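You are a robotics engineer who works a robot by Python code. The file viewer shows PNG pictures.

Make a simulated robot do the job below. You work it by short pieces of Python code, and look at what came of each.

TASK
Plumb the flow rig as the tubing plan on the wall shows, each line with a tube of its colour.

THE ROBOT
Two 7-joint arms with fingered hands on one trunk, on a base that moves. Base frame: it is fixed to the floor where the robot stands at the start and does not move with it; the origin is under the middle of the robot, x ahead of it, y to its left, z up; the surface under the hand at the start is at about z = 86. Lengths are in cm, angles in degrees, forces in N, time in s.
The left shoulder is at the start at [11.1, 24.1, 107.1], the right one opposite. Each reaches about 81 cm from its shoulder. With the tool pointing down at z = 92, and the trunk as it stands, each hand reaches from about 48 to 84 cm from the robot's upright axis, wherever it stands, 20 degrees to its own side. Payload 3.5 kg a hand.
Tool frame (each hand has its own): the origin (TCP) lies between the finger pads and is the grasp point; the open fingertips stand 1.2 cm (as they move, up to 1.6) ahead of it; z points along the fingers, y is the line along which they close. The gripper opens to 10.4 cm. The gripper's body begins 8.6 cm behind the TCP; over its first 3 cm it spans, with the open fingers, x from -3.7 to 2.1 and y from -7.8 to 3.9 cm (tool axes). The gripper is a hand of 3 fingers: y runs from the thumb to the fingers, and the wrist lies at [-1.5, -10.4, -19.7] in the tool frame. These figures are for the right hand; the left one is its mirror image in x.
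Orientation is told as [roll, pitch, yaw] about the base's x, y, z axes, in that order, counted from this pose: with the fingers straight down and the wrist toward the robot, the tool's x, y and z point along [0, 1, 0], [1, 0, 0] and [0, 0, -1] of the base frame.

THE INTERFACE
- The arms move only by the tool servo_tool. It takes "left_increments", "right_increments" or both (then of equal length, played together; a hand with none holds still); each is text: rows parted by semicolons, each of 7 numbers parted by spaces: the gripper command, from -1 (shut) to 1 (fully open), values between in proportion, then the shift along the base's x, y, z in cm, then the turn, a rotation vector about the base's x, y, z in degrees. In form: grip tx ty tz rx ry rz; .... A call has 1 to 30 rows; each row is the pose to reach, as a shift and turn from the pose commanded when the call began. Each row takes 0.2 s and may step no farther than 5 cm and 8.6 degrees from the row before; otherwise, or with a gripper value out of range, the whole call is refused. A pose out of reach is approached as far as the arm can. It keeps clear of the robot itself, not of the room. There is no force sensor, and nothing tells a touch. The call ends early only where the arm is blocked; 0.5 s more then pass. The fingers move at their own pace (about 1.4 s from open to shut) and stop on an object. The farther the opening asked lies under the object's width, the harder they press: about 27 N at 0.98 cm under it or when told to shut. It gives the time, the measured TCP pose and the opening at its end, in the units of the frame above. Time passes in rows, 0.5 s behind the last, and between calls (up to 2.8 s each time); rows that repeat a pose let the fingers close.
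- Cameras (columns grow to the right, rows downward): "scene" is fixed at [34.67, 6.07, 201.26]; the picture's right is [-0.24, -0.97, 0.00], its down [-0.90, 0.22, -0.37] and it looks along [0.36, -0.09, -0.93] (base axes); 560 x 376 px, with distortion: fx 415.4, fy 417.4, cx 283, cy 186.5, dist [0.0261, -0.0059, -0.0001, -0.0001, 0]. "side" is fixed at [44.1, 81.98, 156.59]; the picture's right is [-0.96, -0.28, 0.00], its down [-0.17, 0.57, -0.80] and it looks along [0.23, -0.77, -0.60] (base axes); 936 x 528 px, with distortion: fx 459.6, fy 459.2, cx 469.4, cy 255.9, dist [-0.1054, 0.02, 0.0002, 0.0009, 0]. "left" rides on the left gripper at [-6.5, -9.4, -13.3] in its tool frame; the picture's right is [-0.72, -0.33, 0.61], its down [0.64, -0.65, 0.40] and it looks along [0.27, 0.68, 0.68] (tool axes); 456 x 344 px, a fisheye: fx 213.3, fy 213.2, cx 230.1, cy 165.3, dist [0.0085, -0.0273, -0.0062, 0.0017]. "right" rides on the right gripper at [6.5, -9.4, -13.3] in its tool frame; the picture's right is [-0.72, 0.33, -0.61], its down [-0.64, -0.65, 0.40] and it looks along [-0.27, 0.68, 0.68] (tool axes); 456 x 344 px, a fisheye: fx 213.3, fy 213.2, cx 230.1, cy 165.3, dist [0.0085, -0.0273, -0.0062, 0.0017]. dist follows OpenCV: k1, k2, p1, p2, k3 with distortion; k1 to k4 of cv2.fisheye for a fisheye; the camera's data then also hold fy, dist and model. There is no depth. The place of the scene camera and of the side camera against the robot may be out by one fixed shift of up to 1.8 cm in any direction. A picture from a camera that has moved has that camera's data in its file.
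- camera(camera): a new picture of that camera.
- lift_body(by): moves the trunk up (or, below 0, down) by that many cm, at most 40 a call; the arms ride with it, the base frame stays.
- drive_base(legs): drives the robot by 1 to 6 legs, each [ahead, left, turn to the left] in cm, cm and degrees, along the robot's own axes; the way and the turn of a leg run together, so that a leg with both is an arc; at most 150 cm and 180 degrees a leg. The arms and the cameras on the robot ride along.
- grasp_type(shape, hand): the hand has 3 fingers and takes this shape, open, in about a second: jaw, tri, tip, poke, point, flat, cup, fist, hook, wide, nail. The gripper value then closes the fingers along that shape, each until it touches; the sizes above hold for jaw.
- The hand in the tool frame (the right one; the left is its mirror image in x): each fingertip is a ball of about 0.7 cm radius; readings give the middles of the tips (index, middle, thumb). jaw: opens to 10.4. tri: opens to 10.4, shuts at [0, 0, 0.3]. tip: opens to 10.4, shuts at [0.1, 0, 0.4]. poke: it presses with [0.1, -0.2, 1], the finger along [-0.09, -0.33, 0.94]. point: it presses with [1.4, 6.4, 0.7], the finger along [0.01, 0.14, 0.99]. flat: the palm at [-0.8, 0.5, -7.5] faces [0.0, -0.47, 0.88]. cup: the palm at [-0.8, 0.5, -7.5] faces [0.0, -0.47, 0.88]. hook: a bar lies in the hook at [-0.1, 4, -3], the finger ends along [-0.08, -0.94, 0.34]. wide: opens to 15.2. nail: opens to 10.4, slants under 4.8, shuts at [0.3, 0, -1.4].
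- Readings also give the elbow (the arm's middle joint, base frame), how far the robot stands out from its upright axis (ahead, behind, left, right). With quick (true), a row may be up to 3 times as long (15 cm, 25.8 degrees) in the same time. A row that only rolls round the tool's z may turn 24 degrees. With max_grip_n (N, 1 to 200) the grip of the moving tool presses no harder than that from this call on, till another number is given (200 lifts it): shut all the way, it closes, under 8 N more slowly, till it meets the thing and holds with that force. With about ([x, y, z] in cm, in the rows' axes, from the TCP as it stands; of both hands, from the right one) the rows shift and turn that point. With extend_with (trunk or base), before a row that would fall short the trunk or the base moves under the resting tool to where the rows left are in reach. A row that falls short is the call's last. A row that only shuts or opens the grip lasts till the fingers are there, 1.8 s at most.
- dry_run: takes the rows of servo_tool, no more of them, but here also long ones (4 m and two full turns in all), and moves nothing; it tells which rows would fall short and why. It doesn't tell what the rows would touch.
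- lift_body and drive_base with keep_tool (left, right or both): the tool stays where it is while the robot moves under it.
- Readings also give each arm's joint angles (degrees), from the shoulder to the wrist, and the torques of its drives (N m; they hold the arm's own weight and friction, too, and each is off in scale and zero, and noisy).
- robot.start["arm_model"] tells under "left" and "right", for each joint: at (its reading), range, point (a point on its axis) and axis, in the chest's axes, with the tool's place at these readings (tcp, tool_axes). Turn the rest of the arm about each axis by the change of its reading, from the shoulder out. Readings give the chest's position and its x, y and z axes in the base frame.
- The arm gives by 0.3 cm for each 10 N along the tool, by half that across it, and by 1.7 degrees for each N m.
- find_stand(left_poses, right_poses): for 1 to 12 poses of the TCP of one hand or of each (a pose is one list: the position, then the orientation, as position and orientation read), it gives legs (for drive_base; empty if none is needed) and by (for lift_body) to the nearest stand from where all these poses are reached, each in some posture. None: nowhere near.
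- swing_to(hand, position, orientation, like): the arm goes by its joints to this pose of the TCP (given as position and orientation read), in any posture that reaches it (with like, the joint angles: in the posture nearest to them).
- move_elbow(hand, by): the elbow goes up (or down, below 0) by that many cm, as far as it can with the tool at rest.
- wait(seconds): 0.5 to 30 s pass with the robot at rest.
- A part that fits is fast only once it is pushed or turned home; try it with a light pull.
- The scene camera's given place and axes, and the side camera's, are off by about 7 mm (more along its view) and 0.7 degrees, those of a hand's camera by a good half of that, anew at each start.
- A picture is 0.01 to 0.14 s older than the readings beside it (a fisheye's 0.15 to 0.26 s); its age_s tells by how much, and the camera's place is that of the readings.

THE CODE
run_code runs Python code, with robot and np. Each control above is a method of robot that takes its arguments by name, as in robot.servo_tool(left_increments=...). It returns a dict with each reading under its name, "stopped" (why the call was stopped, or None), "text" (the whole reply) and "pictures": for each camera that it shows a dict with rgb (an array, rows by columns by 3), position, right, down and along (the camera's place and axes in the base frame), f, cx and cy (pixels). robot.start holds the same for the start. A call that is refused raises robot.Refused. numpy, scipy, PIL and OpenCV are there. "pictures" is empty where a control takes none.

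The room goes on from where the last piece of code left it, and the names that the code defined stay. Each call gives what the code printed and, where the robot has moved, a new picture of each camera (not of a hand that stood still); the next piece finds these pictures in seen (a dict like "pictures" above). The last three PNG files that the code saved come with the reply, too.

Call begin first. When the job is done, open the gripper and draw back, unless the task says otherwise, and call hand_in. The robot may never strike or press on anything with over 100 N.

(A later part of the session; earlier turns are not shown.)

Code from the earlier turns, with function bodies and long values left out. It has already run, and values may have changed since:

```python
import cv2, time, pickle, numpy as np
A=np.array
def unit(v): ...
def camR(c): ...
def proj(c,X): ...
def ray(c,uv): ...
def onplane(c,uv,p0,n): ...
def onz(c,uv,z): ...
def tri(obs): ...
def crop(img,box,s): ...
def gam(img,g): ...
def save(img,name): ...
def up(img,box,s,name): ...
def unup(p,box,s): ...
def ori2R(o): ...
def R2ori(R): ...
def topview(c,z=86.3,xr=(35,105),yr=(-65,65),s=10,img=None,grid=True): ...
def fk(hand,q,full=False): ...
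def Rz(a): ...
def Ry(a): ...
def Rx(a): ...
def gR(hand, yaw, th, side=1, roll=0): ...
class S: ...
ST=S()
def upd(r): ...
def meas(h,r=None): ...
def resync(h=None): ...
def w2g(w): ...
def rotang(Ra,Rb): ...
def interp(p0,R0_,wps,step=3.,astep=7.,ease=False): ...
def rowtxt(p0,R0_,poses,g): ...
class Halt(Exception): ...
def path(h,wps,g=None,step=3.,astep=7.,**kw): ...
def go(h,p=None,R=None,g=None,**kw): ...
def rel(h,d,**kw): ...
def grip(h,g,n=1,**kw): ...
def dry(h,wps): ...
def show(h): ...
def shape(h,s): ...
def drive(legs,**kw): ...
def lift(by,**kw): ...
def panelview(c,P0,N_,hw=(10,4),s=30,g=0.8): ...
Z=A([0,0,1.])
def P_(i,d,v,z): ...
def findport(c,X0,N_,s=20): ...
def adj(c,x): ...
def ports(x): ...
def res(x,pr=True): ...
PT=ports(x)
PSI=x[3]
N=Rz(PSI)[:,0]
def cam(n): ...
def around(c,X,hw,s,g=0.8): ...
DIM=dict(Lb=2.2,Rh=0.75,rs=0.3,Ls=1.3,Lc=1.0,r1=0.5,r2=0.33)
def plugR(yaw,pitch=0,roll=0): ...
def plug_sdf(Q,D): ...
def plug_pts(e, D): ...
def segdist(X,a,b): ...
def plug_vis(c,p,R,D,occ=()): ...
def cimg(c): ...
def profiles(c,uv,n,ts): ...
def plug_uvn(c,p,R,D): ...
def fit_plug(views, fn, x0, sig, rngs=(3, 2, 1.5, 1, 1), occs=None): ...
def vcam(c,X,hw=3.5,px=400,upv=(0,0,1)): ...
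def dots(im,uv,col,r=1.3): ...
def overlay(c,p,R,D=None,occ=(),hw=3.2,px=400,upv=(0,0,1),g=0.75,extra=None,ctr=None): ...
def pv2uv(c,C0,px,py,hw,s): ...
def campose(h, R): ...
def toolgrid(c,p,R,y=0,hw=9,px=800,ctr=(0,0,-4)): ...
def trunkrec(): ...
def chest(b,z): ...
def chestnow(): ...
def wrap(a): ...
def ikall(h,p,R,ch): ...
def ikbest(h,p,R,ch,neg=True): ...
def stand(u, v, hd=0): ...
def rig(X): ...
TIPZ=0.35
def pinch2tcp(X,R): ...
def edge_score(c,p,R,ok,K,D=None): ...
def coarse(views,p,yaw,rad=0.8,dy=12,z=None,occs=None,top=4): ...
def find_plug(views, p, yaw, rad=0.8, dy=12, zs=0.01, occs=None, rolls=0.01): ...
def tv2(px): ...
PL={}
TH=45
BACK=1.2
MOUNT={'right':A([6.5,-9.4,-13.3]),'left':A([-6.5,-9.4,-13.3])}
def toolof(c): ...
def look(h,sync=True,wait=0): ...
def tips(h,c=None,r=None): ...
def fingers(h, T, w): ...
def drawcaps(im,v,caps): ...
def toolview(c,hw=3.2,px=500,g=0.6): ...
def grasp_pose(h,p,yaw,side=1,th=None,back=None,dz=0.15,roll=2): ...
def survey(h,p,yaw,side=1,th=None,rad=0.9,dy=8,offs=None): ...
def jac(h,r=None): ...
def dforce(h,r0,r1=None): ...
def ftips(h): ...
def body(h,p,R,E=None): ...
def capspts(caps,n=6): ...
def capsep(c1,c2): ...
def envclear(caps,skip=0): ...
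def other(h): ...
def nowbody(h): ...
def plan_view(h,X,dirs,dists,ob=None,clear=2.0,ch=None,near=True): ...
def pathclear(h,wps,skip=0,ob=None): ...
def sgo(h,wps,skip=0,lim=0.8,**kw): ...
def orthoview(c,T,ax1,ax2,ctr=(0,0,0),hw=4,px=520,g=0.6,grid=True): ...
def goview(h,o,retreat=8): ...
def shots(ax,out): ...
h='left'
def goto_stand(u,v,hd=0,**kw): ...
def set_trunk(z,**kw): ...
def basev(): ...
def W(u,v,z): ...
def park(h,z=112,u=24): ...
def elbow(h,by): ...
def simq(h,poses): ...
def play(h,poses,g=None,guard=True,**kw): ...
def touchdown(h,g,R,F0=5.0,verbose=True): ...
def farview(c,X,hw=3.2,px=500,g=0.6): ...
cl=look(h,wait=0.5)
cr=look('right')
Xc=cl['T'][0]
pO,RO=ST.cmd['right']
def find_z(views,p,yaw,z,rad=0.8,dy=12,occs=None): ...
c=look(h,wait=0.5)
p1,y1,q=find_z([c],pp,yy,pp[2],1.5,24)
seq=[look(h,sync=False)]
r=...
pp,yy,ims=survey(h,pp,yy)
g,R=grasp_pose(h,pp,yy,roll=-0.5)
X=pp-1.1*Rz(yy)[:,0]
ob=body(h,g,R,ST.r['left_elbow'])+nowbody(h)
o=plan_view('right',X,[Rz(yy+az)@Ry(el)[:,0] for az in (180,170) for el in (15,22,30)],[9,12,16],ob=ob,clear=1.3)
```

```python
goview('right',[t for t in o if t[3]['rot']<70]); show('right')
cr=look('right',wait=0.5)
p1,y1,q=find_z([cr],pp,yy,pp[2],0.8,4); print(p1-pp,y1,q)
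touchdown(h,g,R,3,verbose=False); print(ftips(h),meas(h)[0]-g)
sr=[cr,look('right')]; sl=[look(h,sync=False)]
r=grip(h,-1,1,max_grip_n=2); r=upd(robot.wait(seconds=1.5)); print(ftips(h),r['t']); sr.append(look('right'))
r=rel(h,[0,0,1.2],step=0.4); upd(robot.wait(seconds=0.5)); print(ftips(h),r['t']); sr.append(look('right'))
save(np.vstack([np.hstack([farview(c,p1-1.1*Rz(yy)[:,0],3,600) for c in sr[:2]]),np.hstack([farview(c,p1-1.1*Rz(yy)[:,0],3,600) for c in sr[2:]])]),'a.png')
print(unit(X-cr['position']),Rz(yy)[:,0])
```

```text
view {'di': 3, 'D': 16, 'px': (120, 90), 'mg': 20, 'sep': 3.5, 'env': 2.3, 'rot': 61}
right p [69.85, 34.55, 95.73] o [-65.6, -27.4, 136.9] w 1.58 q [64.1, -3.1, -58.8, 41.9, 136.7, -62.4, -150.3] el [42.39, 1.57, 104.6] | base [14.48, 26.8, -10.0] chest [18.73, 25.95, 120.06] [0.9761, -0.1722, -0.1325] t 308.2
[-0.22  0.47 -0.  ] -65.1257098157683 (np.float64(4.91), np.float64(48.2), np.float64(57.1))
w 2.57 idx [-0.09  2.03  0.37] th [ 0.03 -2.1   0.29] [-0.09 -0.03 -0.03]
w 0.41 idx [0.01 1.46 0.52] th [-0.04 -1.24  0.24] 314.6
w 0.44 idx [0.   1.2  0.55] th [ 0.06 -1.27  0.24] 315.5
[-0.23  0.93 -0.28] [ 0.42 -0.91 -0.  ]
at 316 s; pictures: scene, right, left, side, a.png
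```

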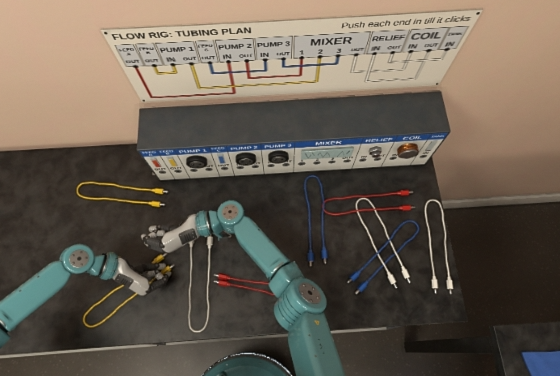

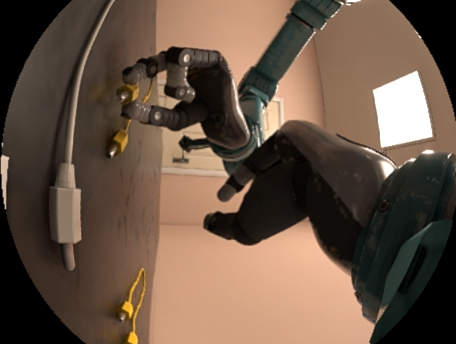

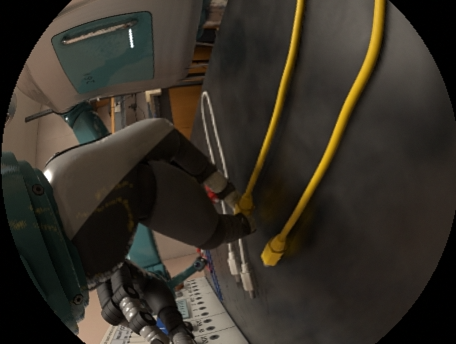

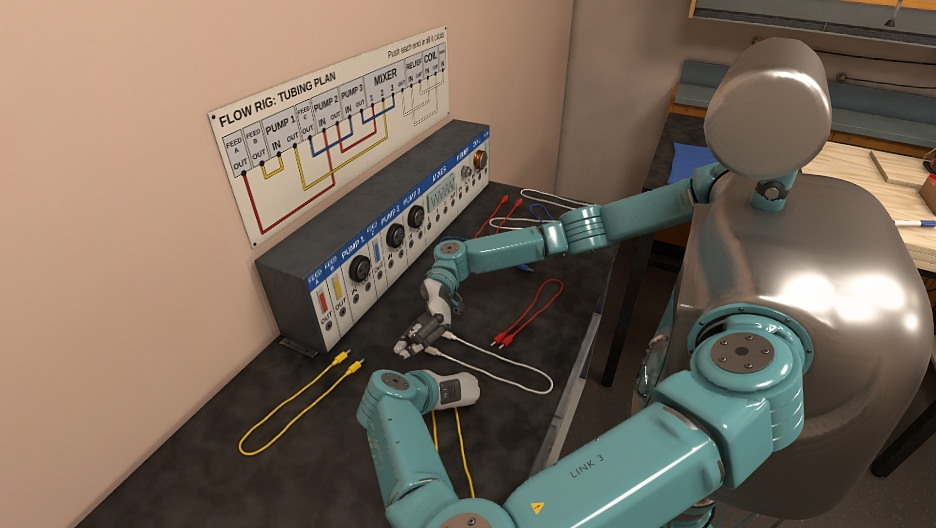

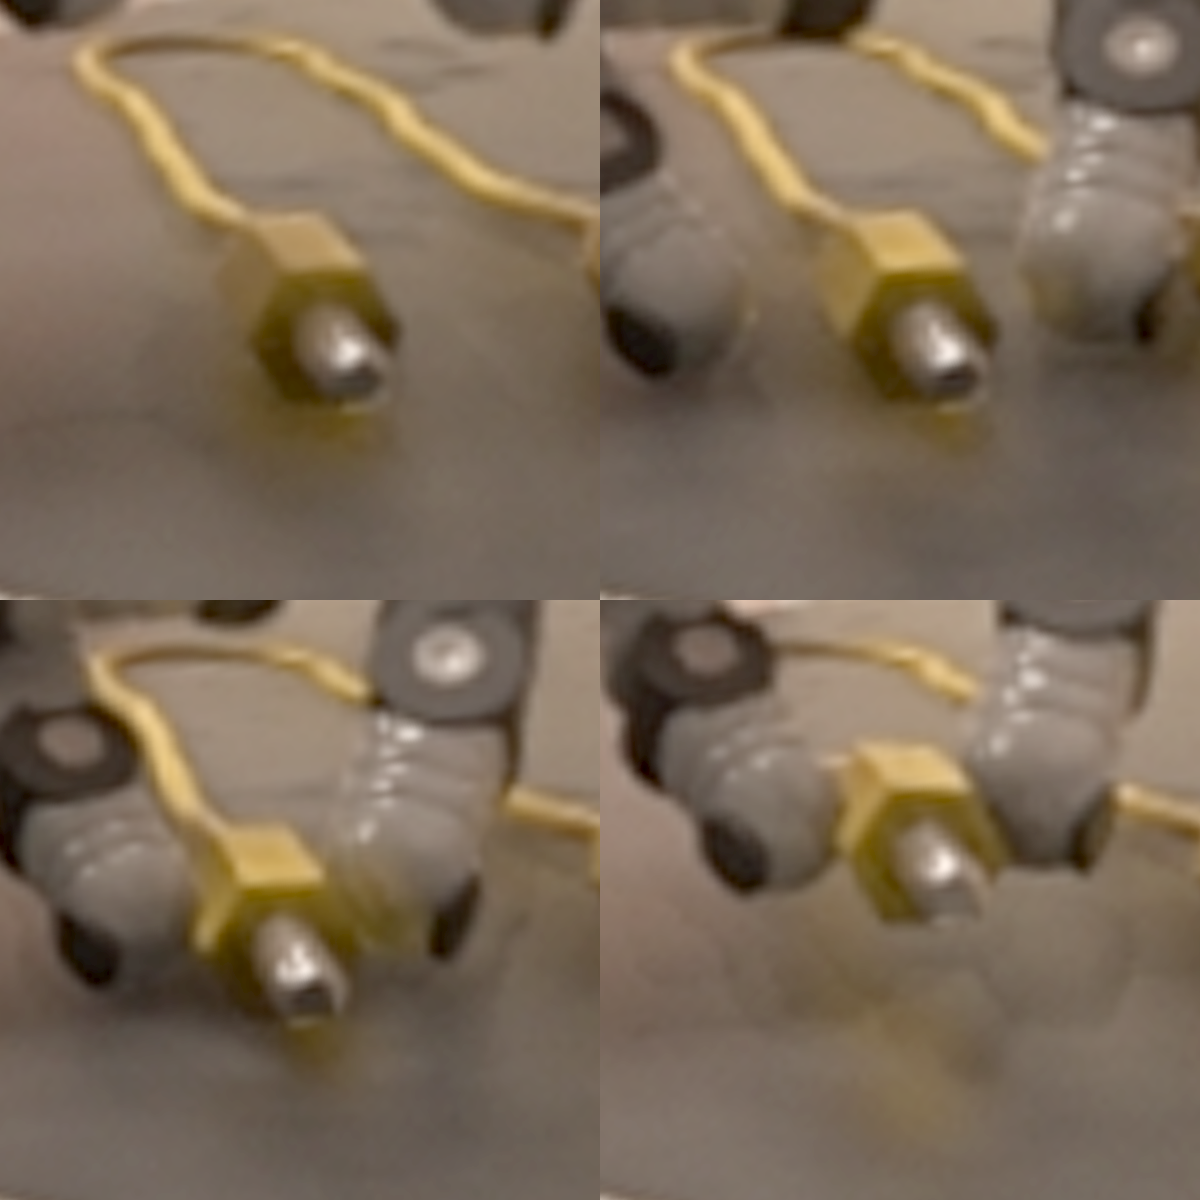

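```python
def pinchX(h): p,R=meas(h); return p+R[:,2]*TIPZ
Xv=p1-1.1*Rz(yy)[:,0]+Z*0.9
sr=[]
for i in range(3):
    r=upd(robot.wait(seconds=2)); print(ftips(h),r['t']); sr.append(look('right'))
for F in (3,4,5,6,8):
    r=grip(h,-1,3,max_grip_n=F); upd(robot.wait(seconds=1)); print(F,ftips(h),r['t']); sr.append(look('right'))
ims=[farview(c,Xv,2.4,400) for c in sr]
save(np.vstack([np.hstack(ims[:4]),np.hstack(ims[4:])]),'a.png')
```

```text
w 0.44 idx [0.   1.2  0.55] th [ 0.06 -1.27  0.24] 318.0
w 0.44 idx [-0.13  1.34  0.51] th [ 0.06 -1.27  0.24] 320.0
w 0.44 idx [-0.13  1.34  0.51] th [ 0.06 -1.27  0.24] 322.0
3 w 0.68 idx [0.03 1.18 0.48] th [-0.05 -1.24  0.33] 322.7
4 w 0.73 idx [0.04 1.27 0.51] th [ 0.02 -1.2   0.34] 324.5
5 w 0.73 idx [0.04 1.27 0.51] th [ 0.02 -1.2   0.34] 326.2
6 w 0.73 idx [0.04 1.27 0.51] th [ 0.02 -1.2   0.34] 327.9
8 w 0.84 idx [0.04 1.27 0.51] th [ 0.02 -1.2   0.34] 329.6
at 331 s; pictures: scene, left, side, a.png
```

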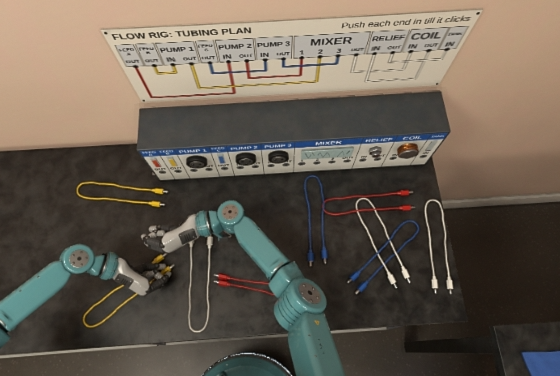

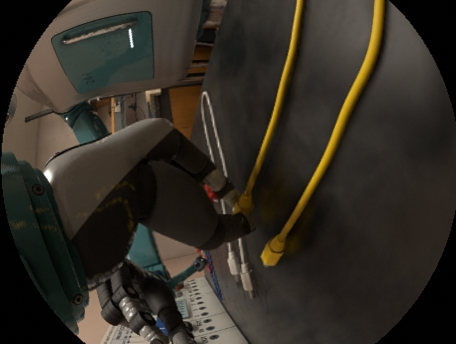

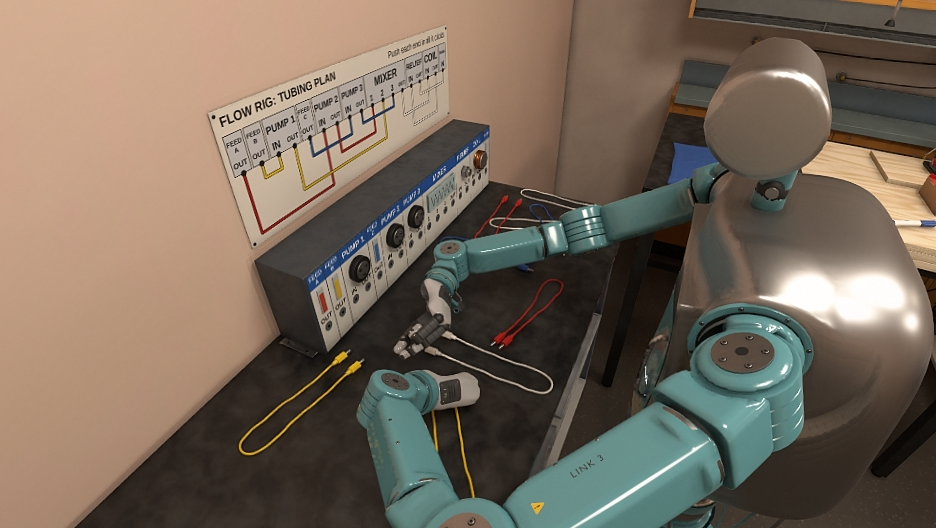

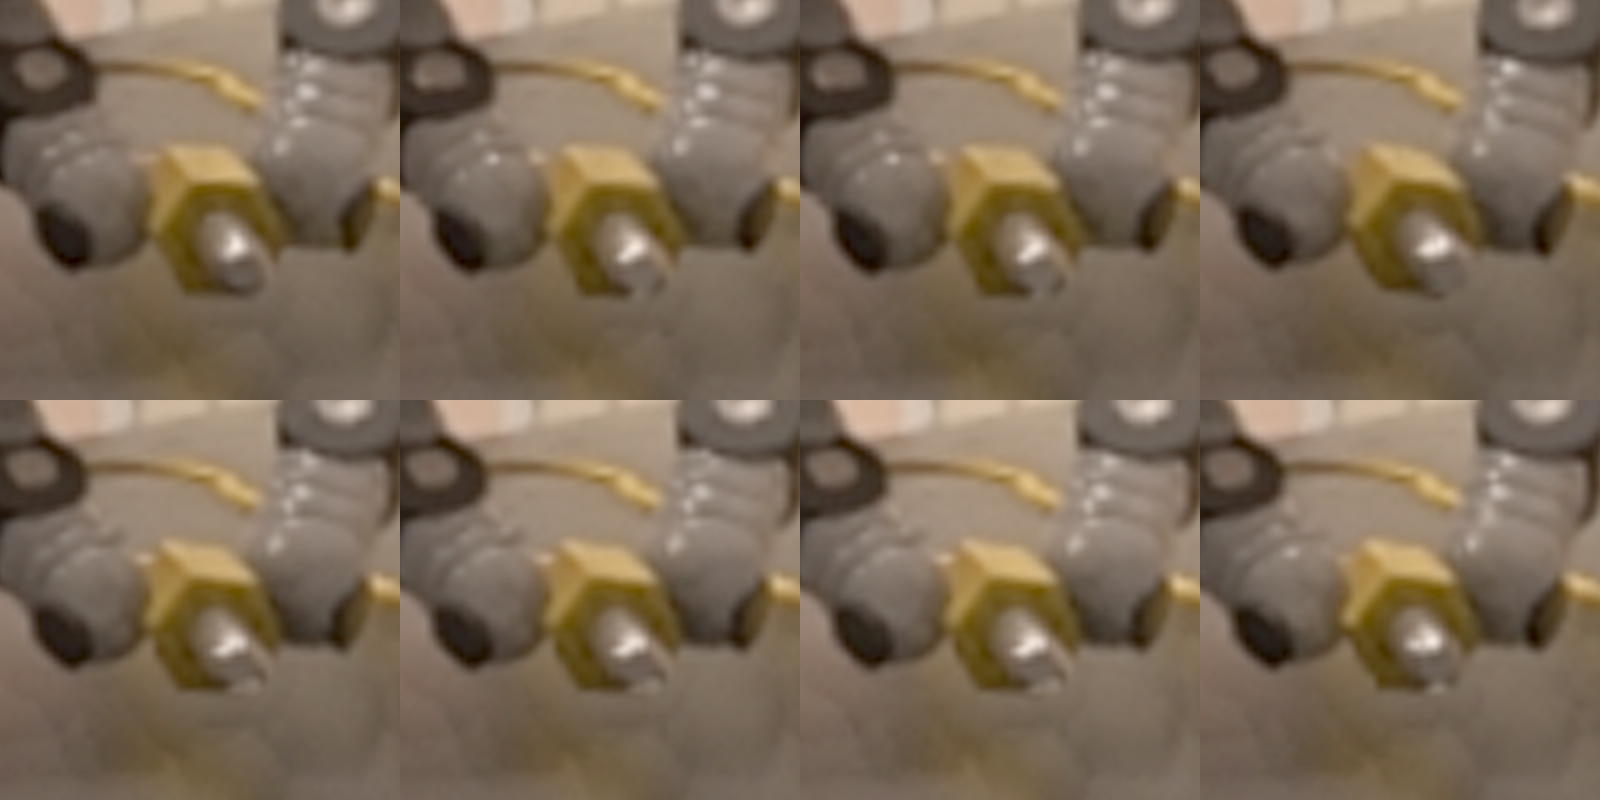

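```python
sr=[];sl=[]
for i in range(4):
    r=rel(h,[0,0,1.5],step=0.5); upd(robot.wait(seconds=0.5)); print(ftips(h),r['t']); sr.append(look('right')); sl.append(look(h,sync=False))
ims=[farview(c,cl['T'][0]+(Xv-g-Z*0.9),2.4,400) for c,cl in zip(sr,sl)]
save(np.vstack([np.hstack(ims),np.hstack([toolview(c,2.4,400) for c in sl])]),'a.png')
```

```text
w 0.84 idx [0.04 1.27 0.51] th [ 0.02 -1.2   0.34] 331.6
w 0.84 idx [0.04 1.27 0.51] th [ 0.02 -1.2   0.34] 333.3
w 0.84 idx [0.04 1.27 0.51] th [ 0.02 -1.2   0.34] 334.9
w 0.84 idx [0.04 1.27 0.51] th [ 0.02 -1.2   0.34] 336.3
at 337 s; pictures: scene, left, side, a.png
```

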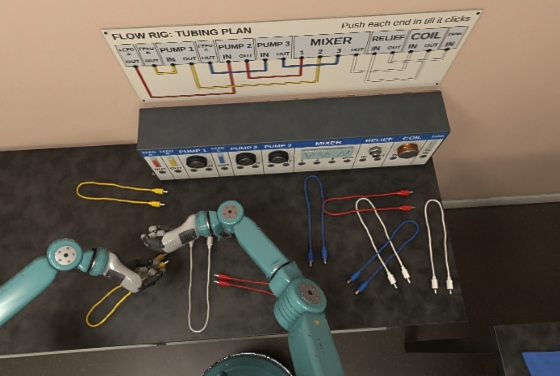

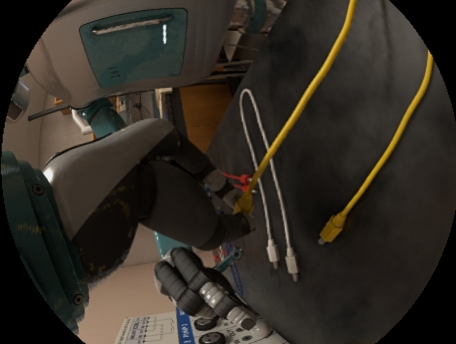

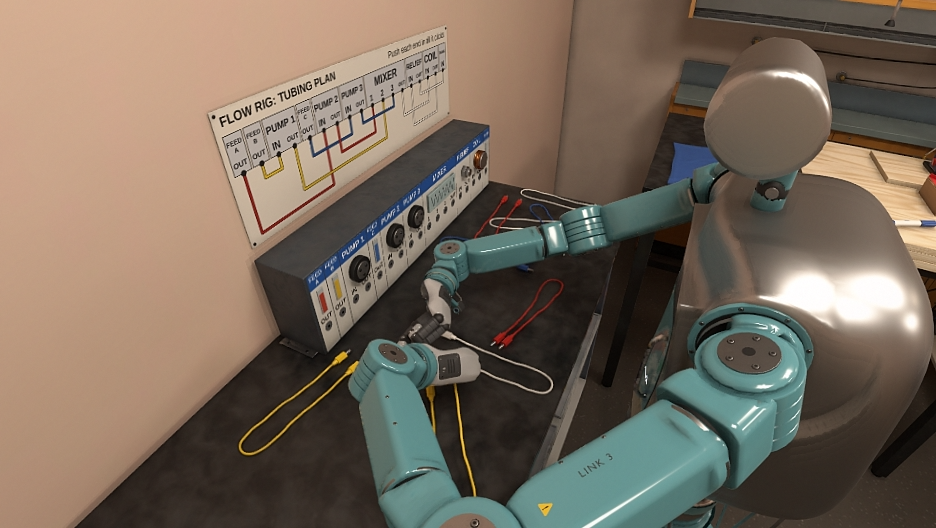

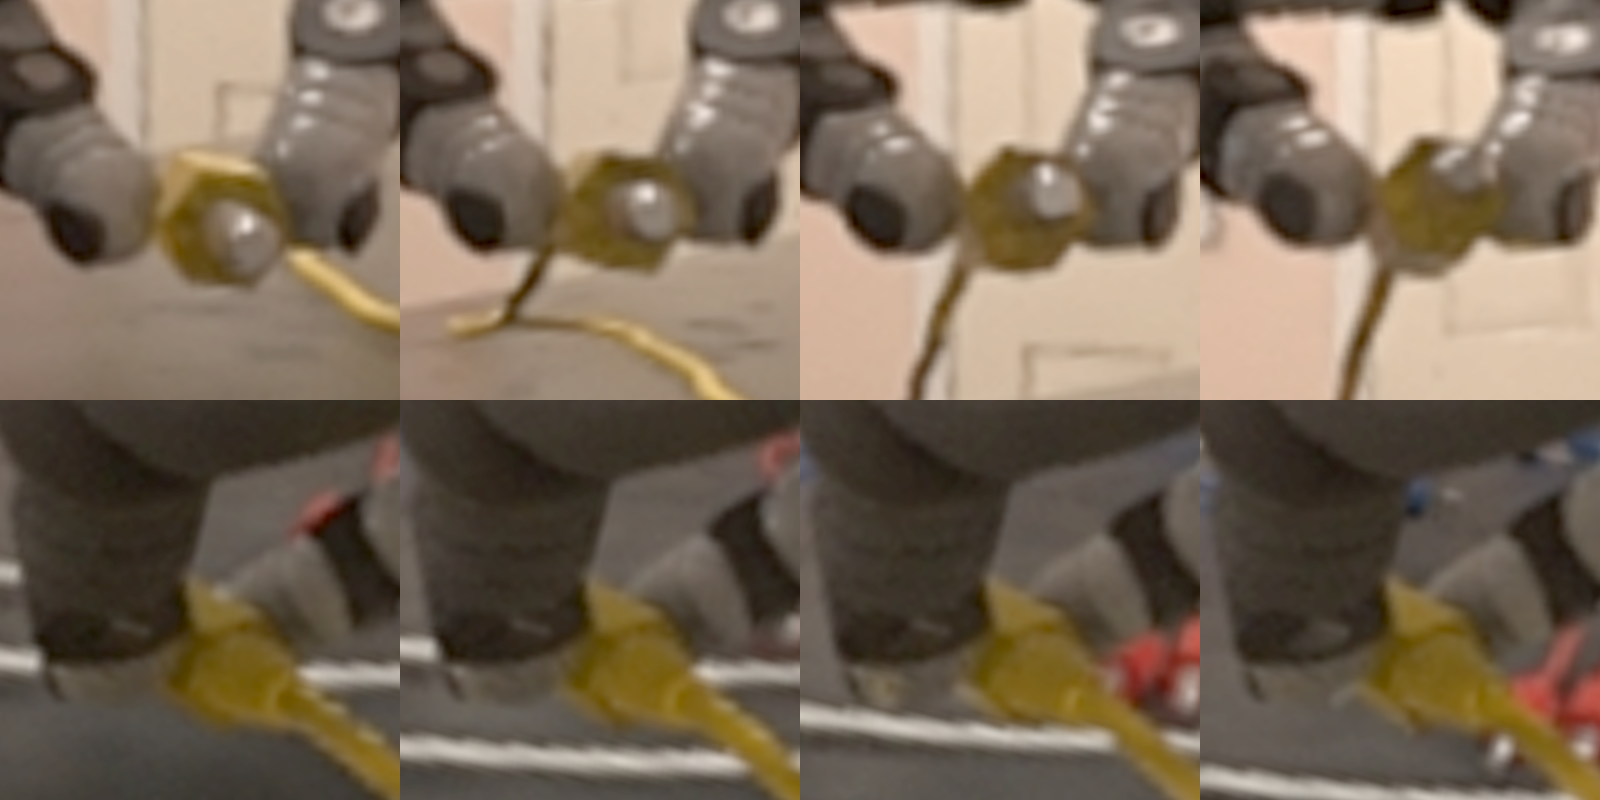

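```python
pO,RO=ST.cmd['right']
sgo('right',[(pO+A([0,-8,5]),RO),(W(20,-32,104),gR('right',PSI+20,45))])
port=3
Rg=gR(h,PSI,45,1,0.5)
tgt=pinch2tcp(PT[port]-(2.7+3.0)*N+Z*0.3,Rg)
ps_=interp(*ST.cmd[h],[(tgt-3*N,Rg),(tgt,Rg)],1.0,3.0); print(len(ps_),pathclear(h,[(tgt,Rg)]),dry(h,[(tgt,Rg)])['text'][:40])
for i in range(0,len(ps_),10):
    play(h,ps_[i:i+10]); print(ftips(h))
cl=look(h,wait=0.5); show(h)
X=cl['T'][0]+N*2.0
o=plan_view('right',X,[Rz(PSI+az)@Ry(el)[:,0] for az in (85,75) for el in (15,25)],[9,12,15],clear=1.8)
print([(t[3],body('right',t[1],t[2])[6][0][2].round()) for t in o[:3]])
save(toolview(cl,4,600),'a.png')
```

```text
26 (np.float64(14.6), np.float64(3.2)) every row is in reach
left fingertips at
w 0.84 idx [0.04 1.27 0.51] th [ 0.02 -1.2   0.34]
w 0.64 idx [-0.01  1.3   0.51] th [ 0.01 -1.13  0.34]
w 0.00 idx [-0.23  0.33  0.42] th [ 0.05 -0.66  0.23]
left p [79.9, 17.78, 92.31] o [45.0, 0.6, -99.7] w 0.0 q [92.3, 21.0, -106.0, 74.3, 68.7, -17.6, -34.5] el [54.73, 52.41, 116.22] | base [14.48, 26.8, -10.0] chest [18.74, 26.06, 120.09] [0.9762, -0.1722, -0.1319] t 349.3
[]
at 349 s; pictures: scene, right, left, side, a.png
```

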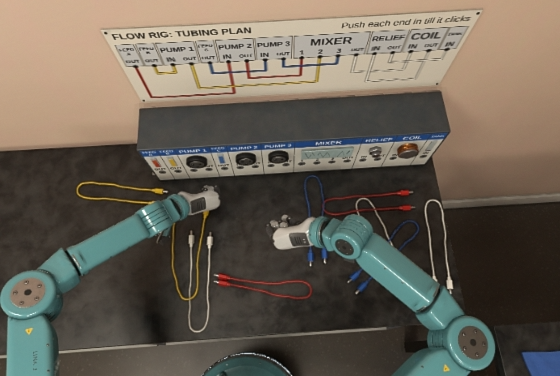

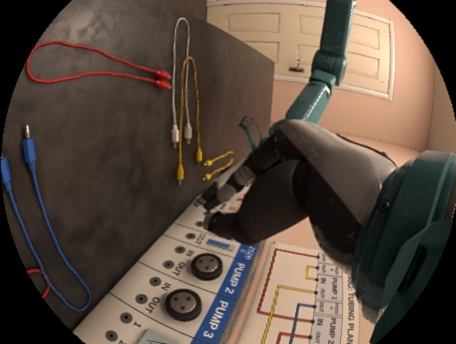

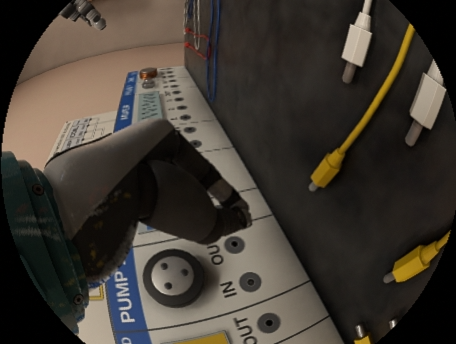

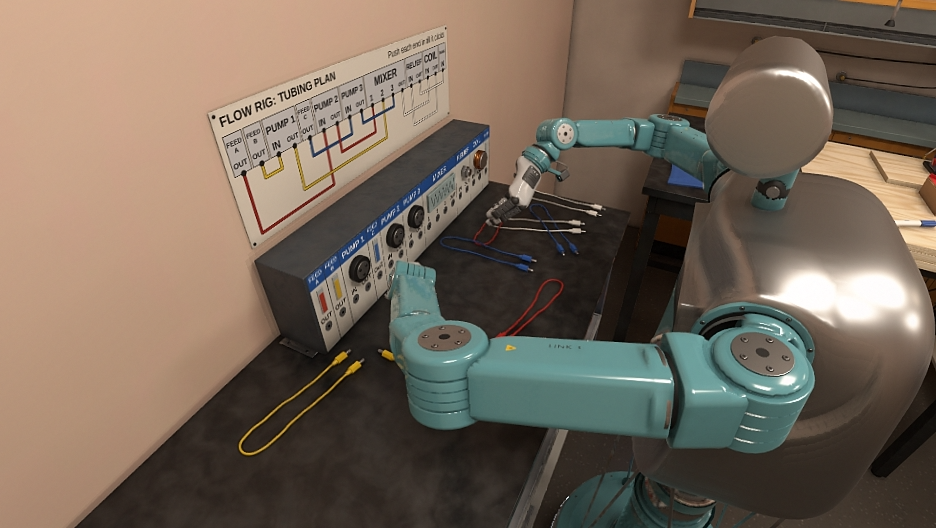

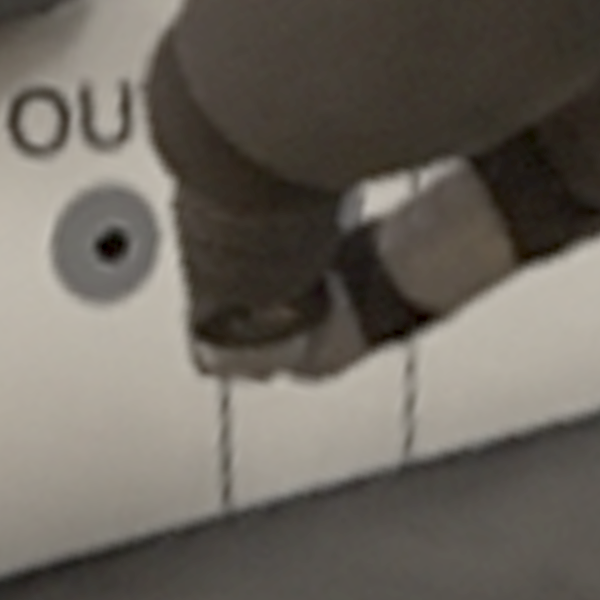

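```python
src17=r'''
def pinchT(h):
    s=ST.r[h+'_shape']; m=1 if h=='right' else -1
    return A([0.25*m,0,-1.45]) if s=='nail' else A([0,0,0.35])
def grasp_pose(h,p,yaw,side=1,th=None,back=None,dz=0.15,roll=0):
    sg=(1 if h=='right' else -1)*side
    R=gR(h,yaw,TH if th is None else th,side,roll*sg); X=A(p,float)-(BACK if back is None else back)*Rz(yaw)[:,0]+Z*dz
    return X-R@pinchT(h),R
'''
open('lib17.py','w').write(src17); exec(src17)
grip(h,w2g(2.6),1,max_grip_n=200)
rel(h,-8*N+Z*5)
shape(h,'nail'); grip(h,w2g(2.5))
scn=cam('scene'); cl=look(h,wait=0.5)
save(np.hstack([topview(scn,86.4,(55,95),(0,40),18),topview(cl,86.6,(55,95),(0,40),18)]),'a.png')
```

```text
at 355 s; pictures: scene, left, side, a.png
```

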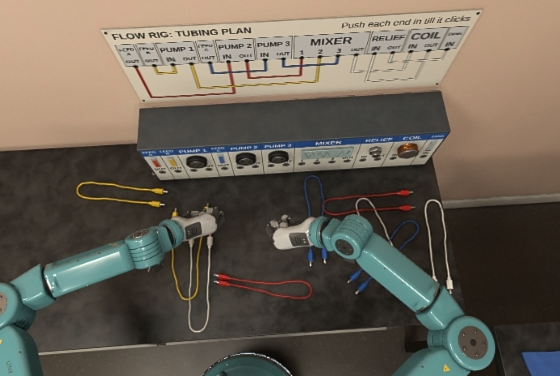

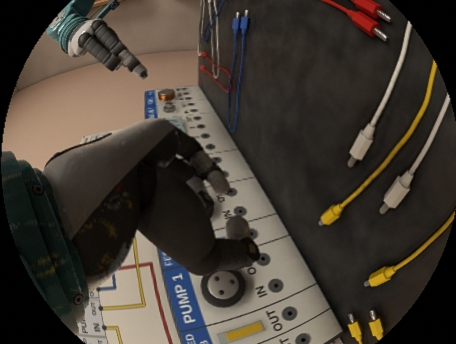

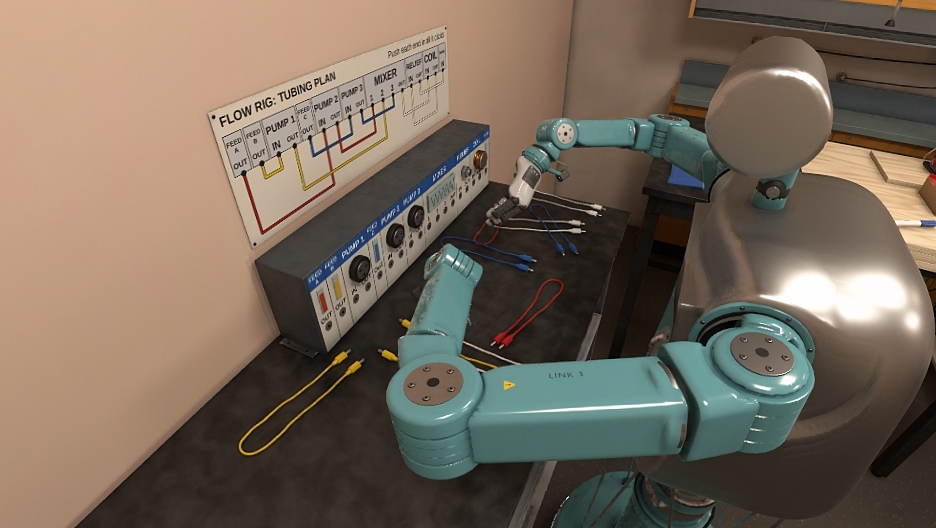

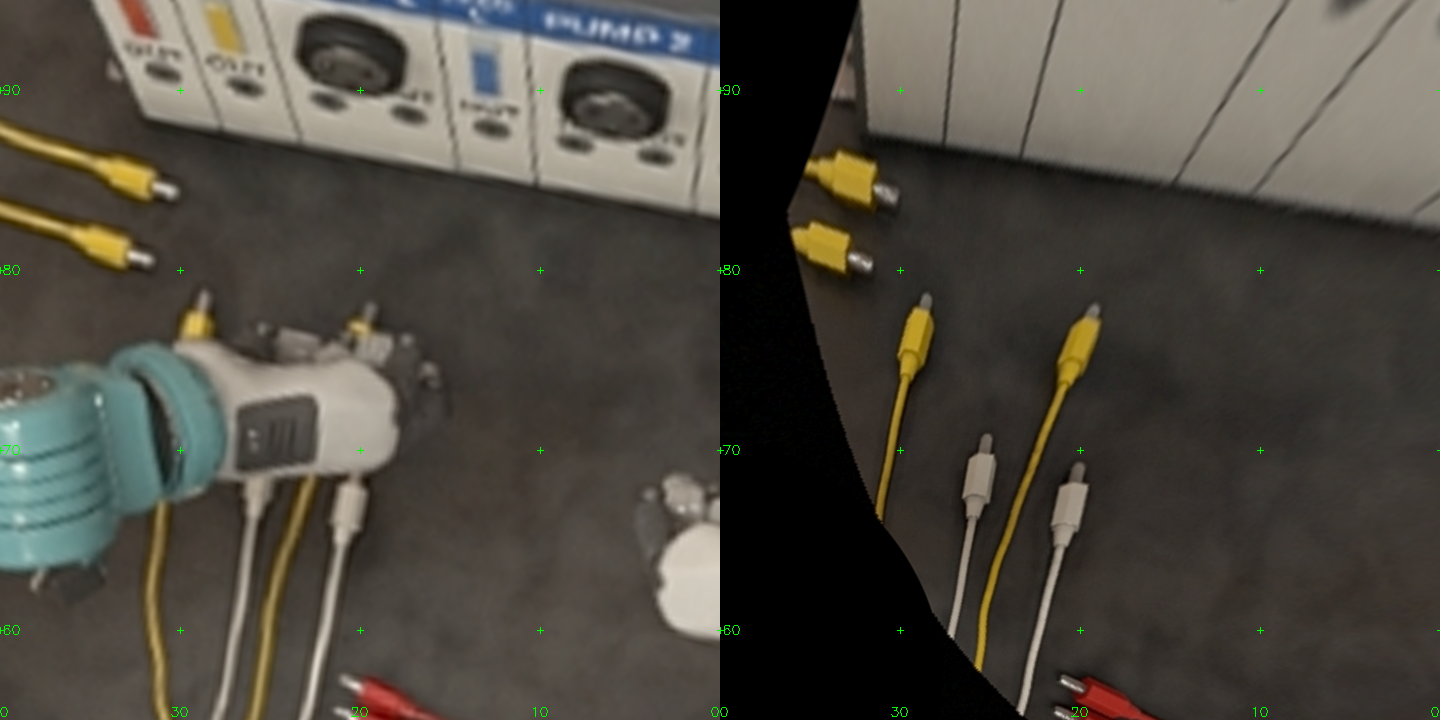

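```python
src18=r'''
def survey(h,p,yaw,side=1,th=None,rad=0.9,dy=8,zguess=86.65):
    p=A([p[0],p[1],zguess]); g,R=grasp_pose(h,p,yaw,side,th); cdir=R@MOUNT[h]; cdir[2]=0; cdir=unit(cdir); l=np.cross(Z,cdir)
    vs=[]
    for off in (Z*10-cdir*7,Z*6-cdir*3.5,Z*3.2):
        off=off.copy()
        while envclear(body(h,g+off,R))<1.2 and off@N>-8: off-=0.5*N
        go(h,g+off,R); vs.append(look(h,wait=0.5))
    p1,y1,q=find_z(vs[:1],p,yaw,zguess,rad,dy)
    best=None; fn=lambda x,k:(x[:3],plugR(x[3],0,x[4]),DIM)
    for dz in (-0.3,0,0.3):
        r=unit(p1-vs[0]['position']); ps=p1+r*dz/r[2]
        xx,inl,tot,sd=fit_plug(vs,fn,np.r_[ps,y1,0],[1,1,1,10,3],rngs=(2.5,1.5,1))
        if best is None or inl>best[1]: best=(xx,inl,tot)
    xx,inl,tot,sd=fit_plug(vs,fn,best[0],[1,1,1,10,3],rngs=(1.5,1,1))
    print('survey',xx,'moved',xx[:3]-p,'inl',round(inl),round(tot))
    return xx[:3],xx[3],[overlay(v,*fn(xx,0),px=300) for v in vs]
'''
open('lib18.py','w').write(src18); exec(src18)
p1,y1,q=find_z([cl],A([77.1,19.5,86.6]),-22,86.6,0.8,8); print(p1,y1,q)
pp,yy,ims=survey(h,p1,y1,th=35); show(h)
g,R=grasp_pose(h,pp,yy,th=35,back=1.3,dz=0.25)
X=pp-1.1*Rz(yy)[:,0]
ob=body(h,g,R,ST.r['left_elbow'])+nowbody(h)
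o=plan_view('right',X,[Rz(yy+az)@Ry(el)[:,0] for az in (110,100,90,80) for el in (15,25)],[12,16],ob=ob,clear=1.8)
print([(t[3],body('right',t[1],t[2])[6][0][2].round()) for t in o[:5]])
touchdown(h,g,R,3); print(ftips(h),meas(h)[0]-g)
c0=look(h,sync=False)
ims.append(overlay(c0,pp,plugR(yy),px=300))
save(np.hstack(ims),'a.png')
```

```text
[76.56 19.77 86.6 ] -21.52041096653216 (np.float64(7.18), np.float64(58.0), np.float64(63.6))
survey [ 76.46  20.02  86.71 -21.56   0.42] moved [-0.1   0.25  0.06] inl 172 196
left p [76.33, 19.94, 89.02] o [34.7, -0.1, -111.7] w 2.53 q [84.7, 24.8, -95.0, 70.5, 108.2, -31.2, -83.1] el [54.04, 54.61, 112.86] | base [14.48, 26.8, -10.0] chest [18.72, 26.02, 119.94] [0.9761, -0.1721, -0.1328] t 359.9
[]
  dz 0.50 [ 0.15 -0.01  0.54] [-0.65  0.99  0.9 ] w 2.53 idx [-0.24  1.95 -1.44] th [-0.18 -1.98 -1.44]
  dz 0.30 [-0.11  0.11  0.42] [-0.15 -0.1   0.36] w 2.53 idx [-0.24  1.95 -1.44] th [-0.18 -1.98 -1.44]
  dz 0.10 [0.03 0.   0.08] [-0.38  0.96  0.82] w 2.53 idx [-0.24  1.95 -1.44] th [-0.18 -1.98 -1.44]
  dz -0.10 [ 0.01  0.06 -0.14] [-0.28  0.94  0.79] w 2.53 idx [-0.24  1.95 -1.44] th [-0.18 -1.98 -1.44]
  dz -0.30 [ 0.02  0.04 -0.18] [0.29 0.45 2.59] w 2.52 idx [-0.24  1.95 -1.44] th [-0.18 -1.98 -1.44]
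  dz -0.40 [-0.12  0.14 -0.19] [0.5  0.02 4.39] w 2.53 idx [-0.24  1.95 -1.44] th [-0.18 -1.98 -1.44]
w 2.53 idx [-0.24  1.95 -1.44] th [-0.18 -1.98 -1.44] [-0.12  0.14 -0.19]
at 365 s; pictures: scene, left, side, a.png
```

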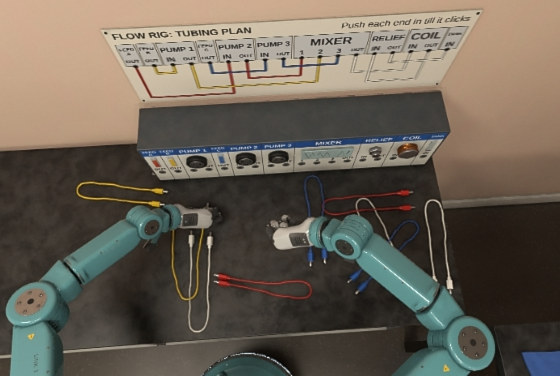

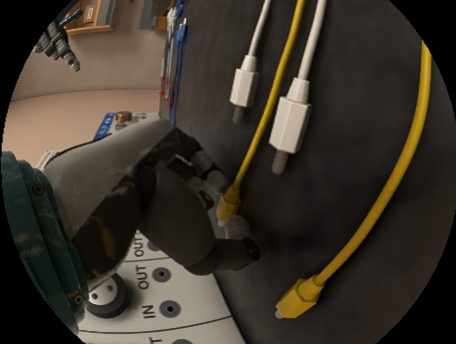

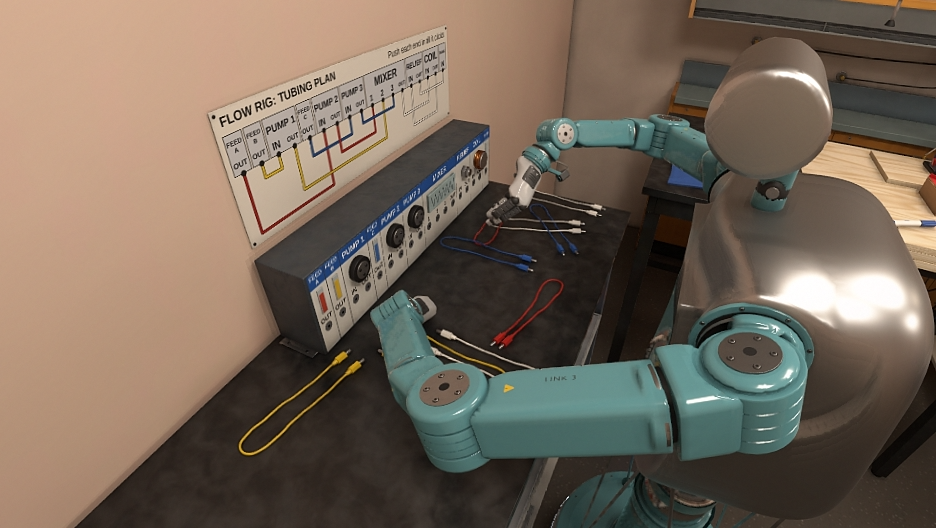

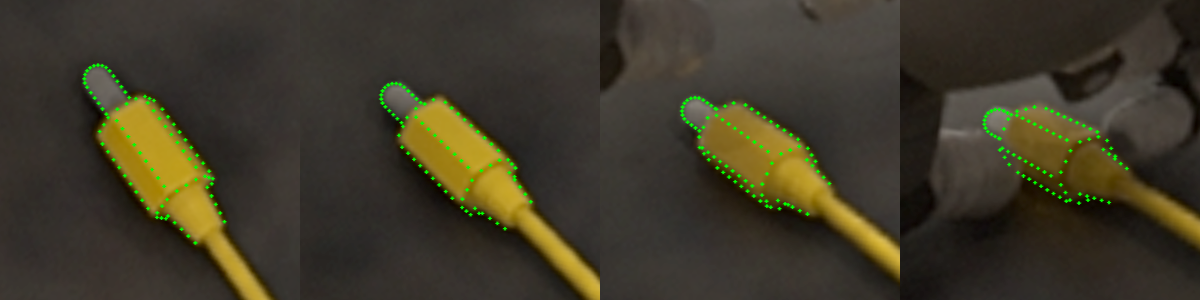

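```python
seq=[c0]
r=grip(h,-1,1,max_grip_n=5); r=upd(robot.wait(seconds=1.0)); print(ftips(h),r['t']); seq.append(look(h,sync=False))
for dz in (1.2,2,3):
    r=rel(h,[0,0,dz],step=0.6); print(ftips(h),r['t'],meas(h)[0]-g); seq.append(look(h,sync=False,wait=0.5))
def toolview(c,hw=3.2,px=500,g=0.6):
    p,R=c['T']; h=c['name']; v=vcam(c,p+R@pinchT(h),hw,px); return gam(v['rgb'],g)
ims=[toolview(c,2.8,500,0.5) for c in seq]
save(np.vstack([np.hstack(ims[:3]),np.hstack(ims[3:]+[ims[0]*0])]),'a.png')
```

```text
w 1.16 idx [-0.44  1.21 -1.37] th [-0.26 -1.38 -1.62] 366.6
w 1.03 idx [-0.3   1.17 -1.36] th [-0.25 -1.47 -1.56] 367.5 [-0.13  0.28  0.88]
w 1.02 idx [-0.3   1.17 -1.36] th [-0.25 -1.47 -1.56] 369.2 [-0.08  0.06  2.96]
w 1.02 idx [-0.3   1.17 -1.36] th [-0.25 -1.47 -1.56] 371.0 [0.13 0.1  5.95]
at 372 s; pictures: scene, left, side, a.png
```

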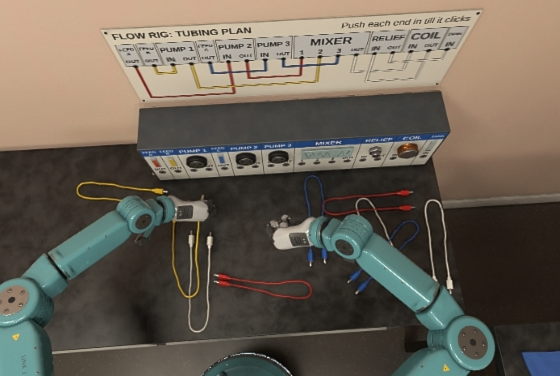

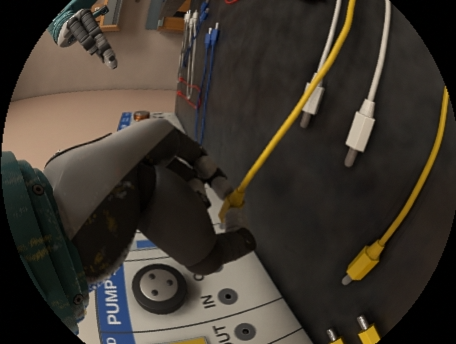

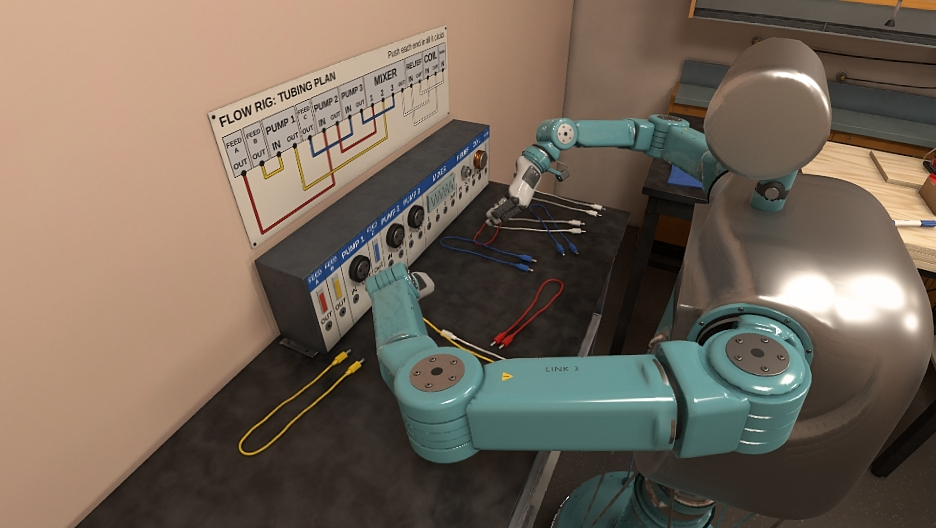

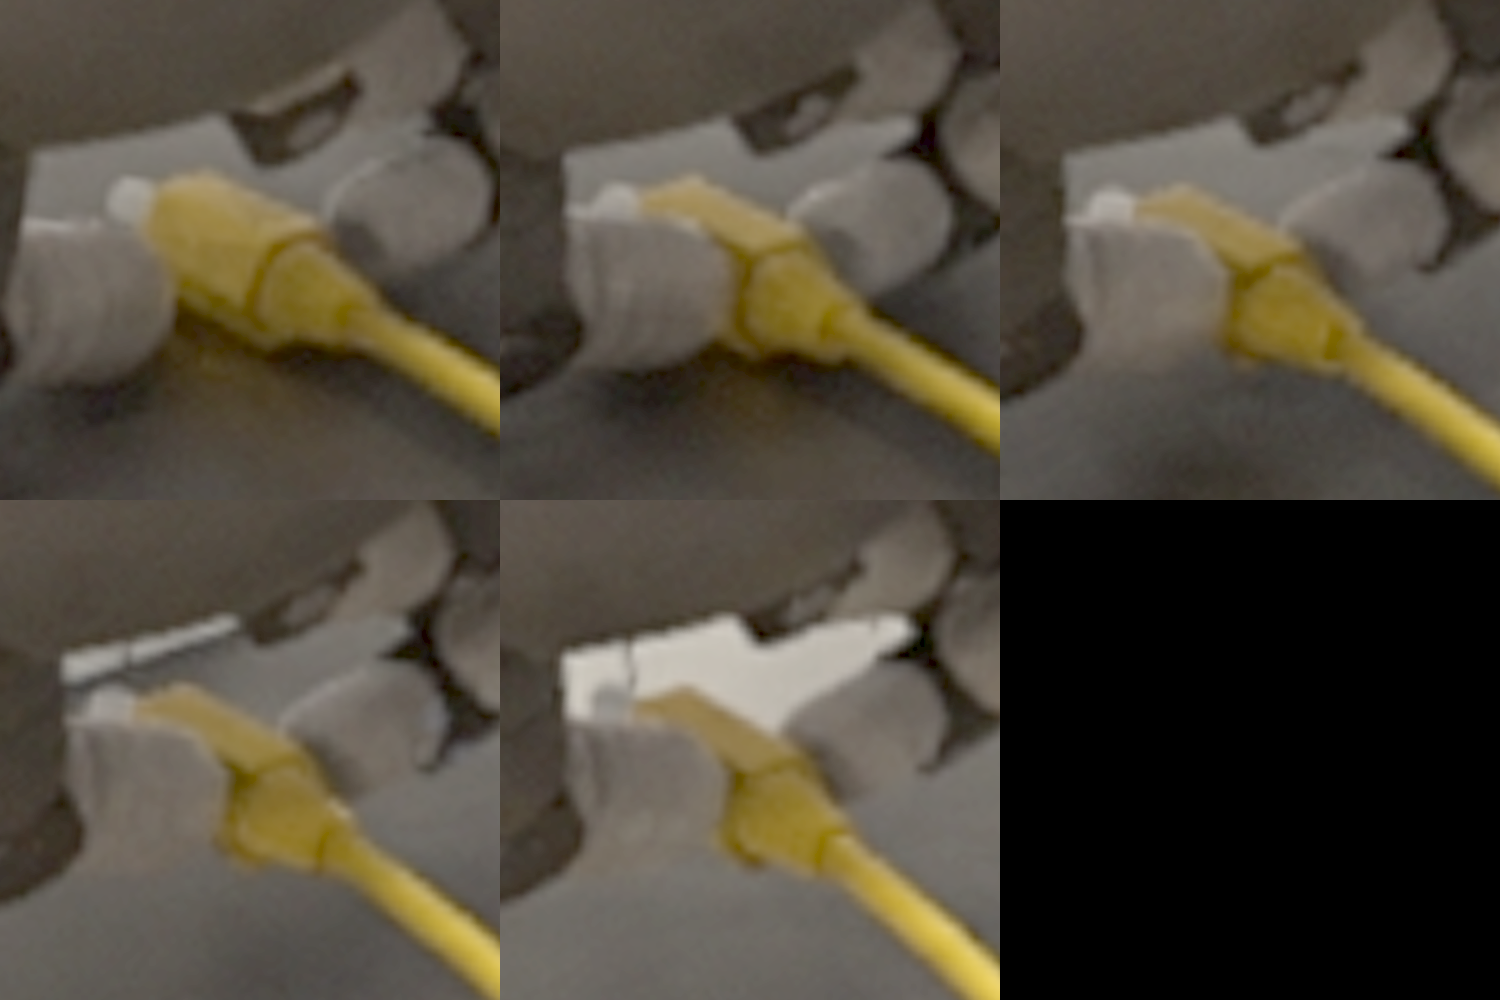

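```python
def holdpose(h,X,yaw,th,side=1,roll=0):
    R=gR(h,yaw,th,side,roll); return A(X,float)-R@pinchT(h),R
seq=[look(h,sync=False)]
for X,ya in [(W(14,-11,93),-35),(W(20,-8,93),-60)]:
    t=holdpose(h,X,ya,35); play(h,interp(*ST.cmd[h],[t],1.0,3.0)); print(ftips(h)); seq.append(look(h,sync=False,wait=0.5))
o=plan_view('right',X,[Rz(ya+az)@Ry(el)[:,0] for az in (180,170,160) for el in (0,10,20)],[9,12,16],clear=1.8)
o=[t for t in o if t[3]['rot']<100]
print([(t[3],body('right',t[1],t[2])[6][0][2].round()) for t in o[:3]])
goview('right',o); cr=look('right',wait=0.5)
save(np.hstack([toolview(c,2.8,330,0.5) for c in seq]),'a.png'); save(farview(cr,X,3,700),'b.png')
```

```text
w 0.96 idx [-0.33  1.1  -1.4 ] th [-0.2  -1.42 -1.57]
w 0.93 idx [-0.33  1.1  -1.4 ] th [-0.2  -1.42 -1.57]
[({'di': 6, 'D': 16, 'px': (230, 70), 'mg': 26, 'sep': 2.0, 'env': 4.7, 'rot': 31}, np.float64(102.0)), ({'di': 6, 'D': 16, 'px': (120, 90), 'mg': 23, 'sep': 3.5, 'env': 4.1, 'rot': 71}, np.float64(99.0)), ({'di': 6, 'D': 16, 'px': (230, 70), 'mg': 21, 'sep': 1.9, 'env': 4.6, 'rot': 41}, np.float64(102.0))]
view {'di': 6, 'D': 16, 'px': (230, 70), 'mg': 26, 'sep': 2.0, 'env': 4.7, 'rot': 31}
at 380 s; pictures: scene, right, left, side, a.png, b.png
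```

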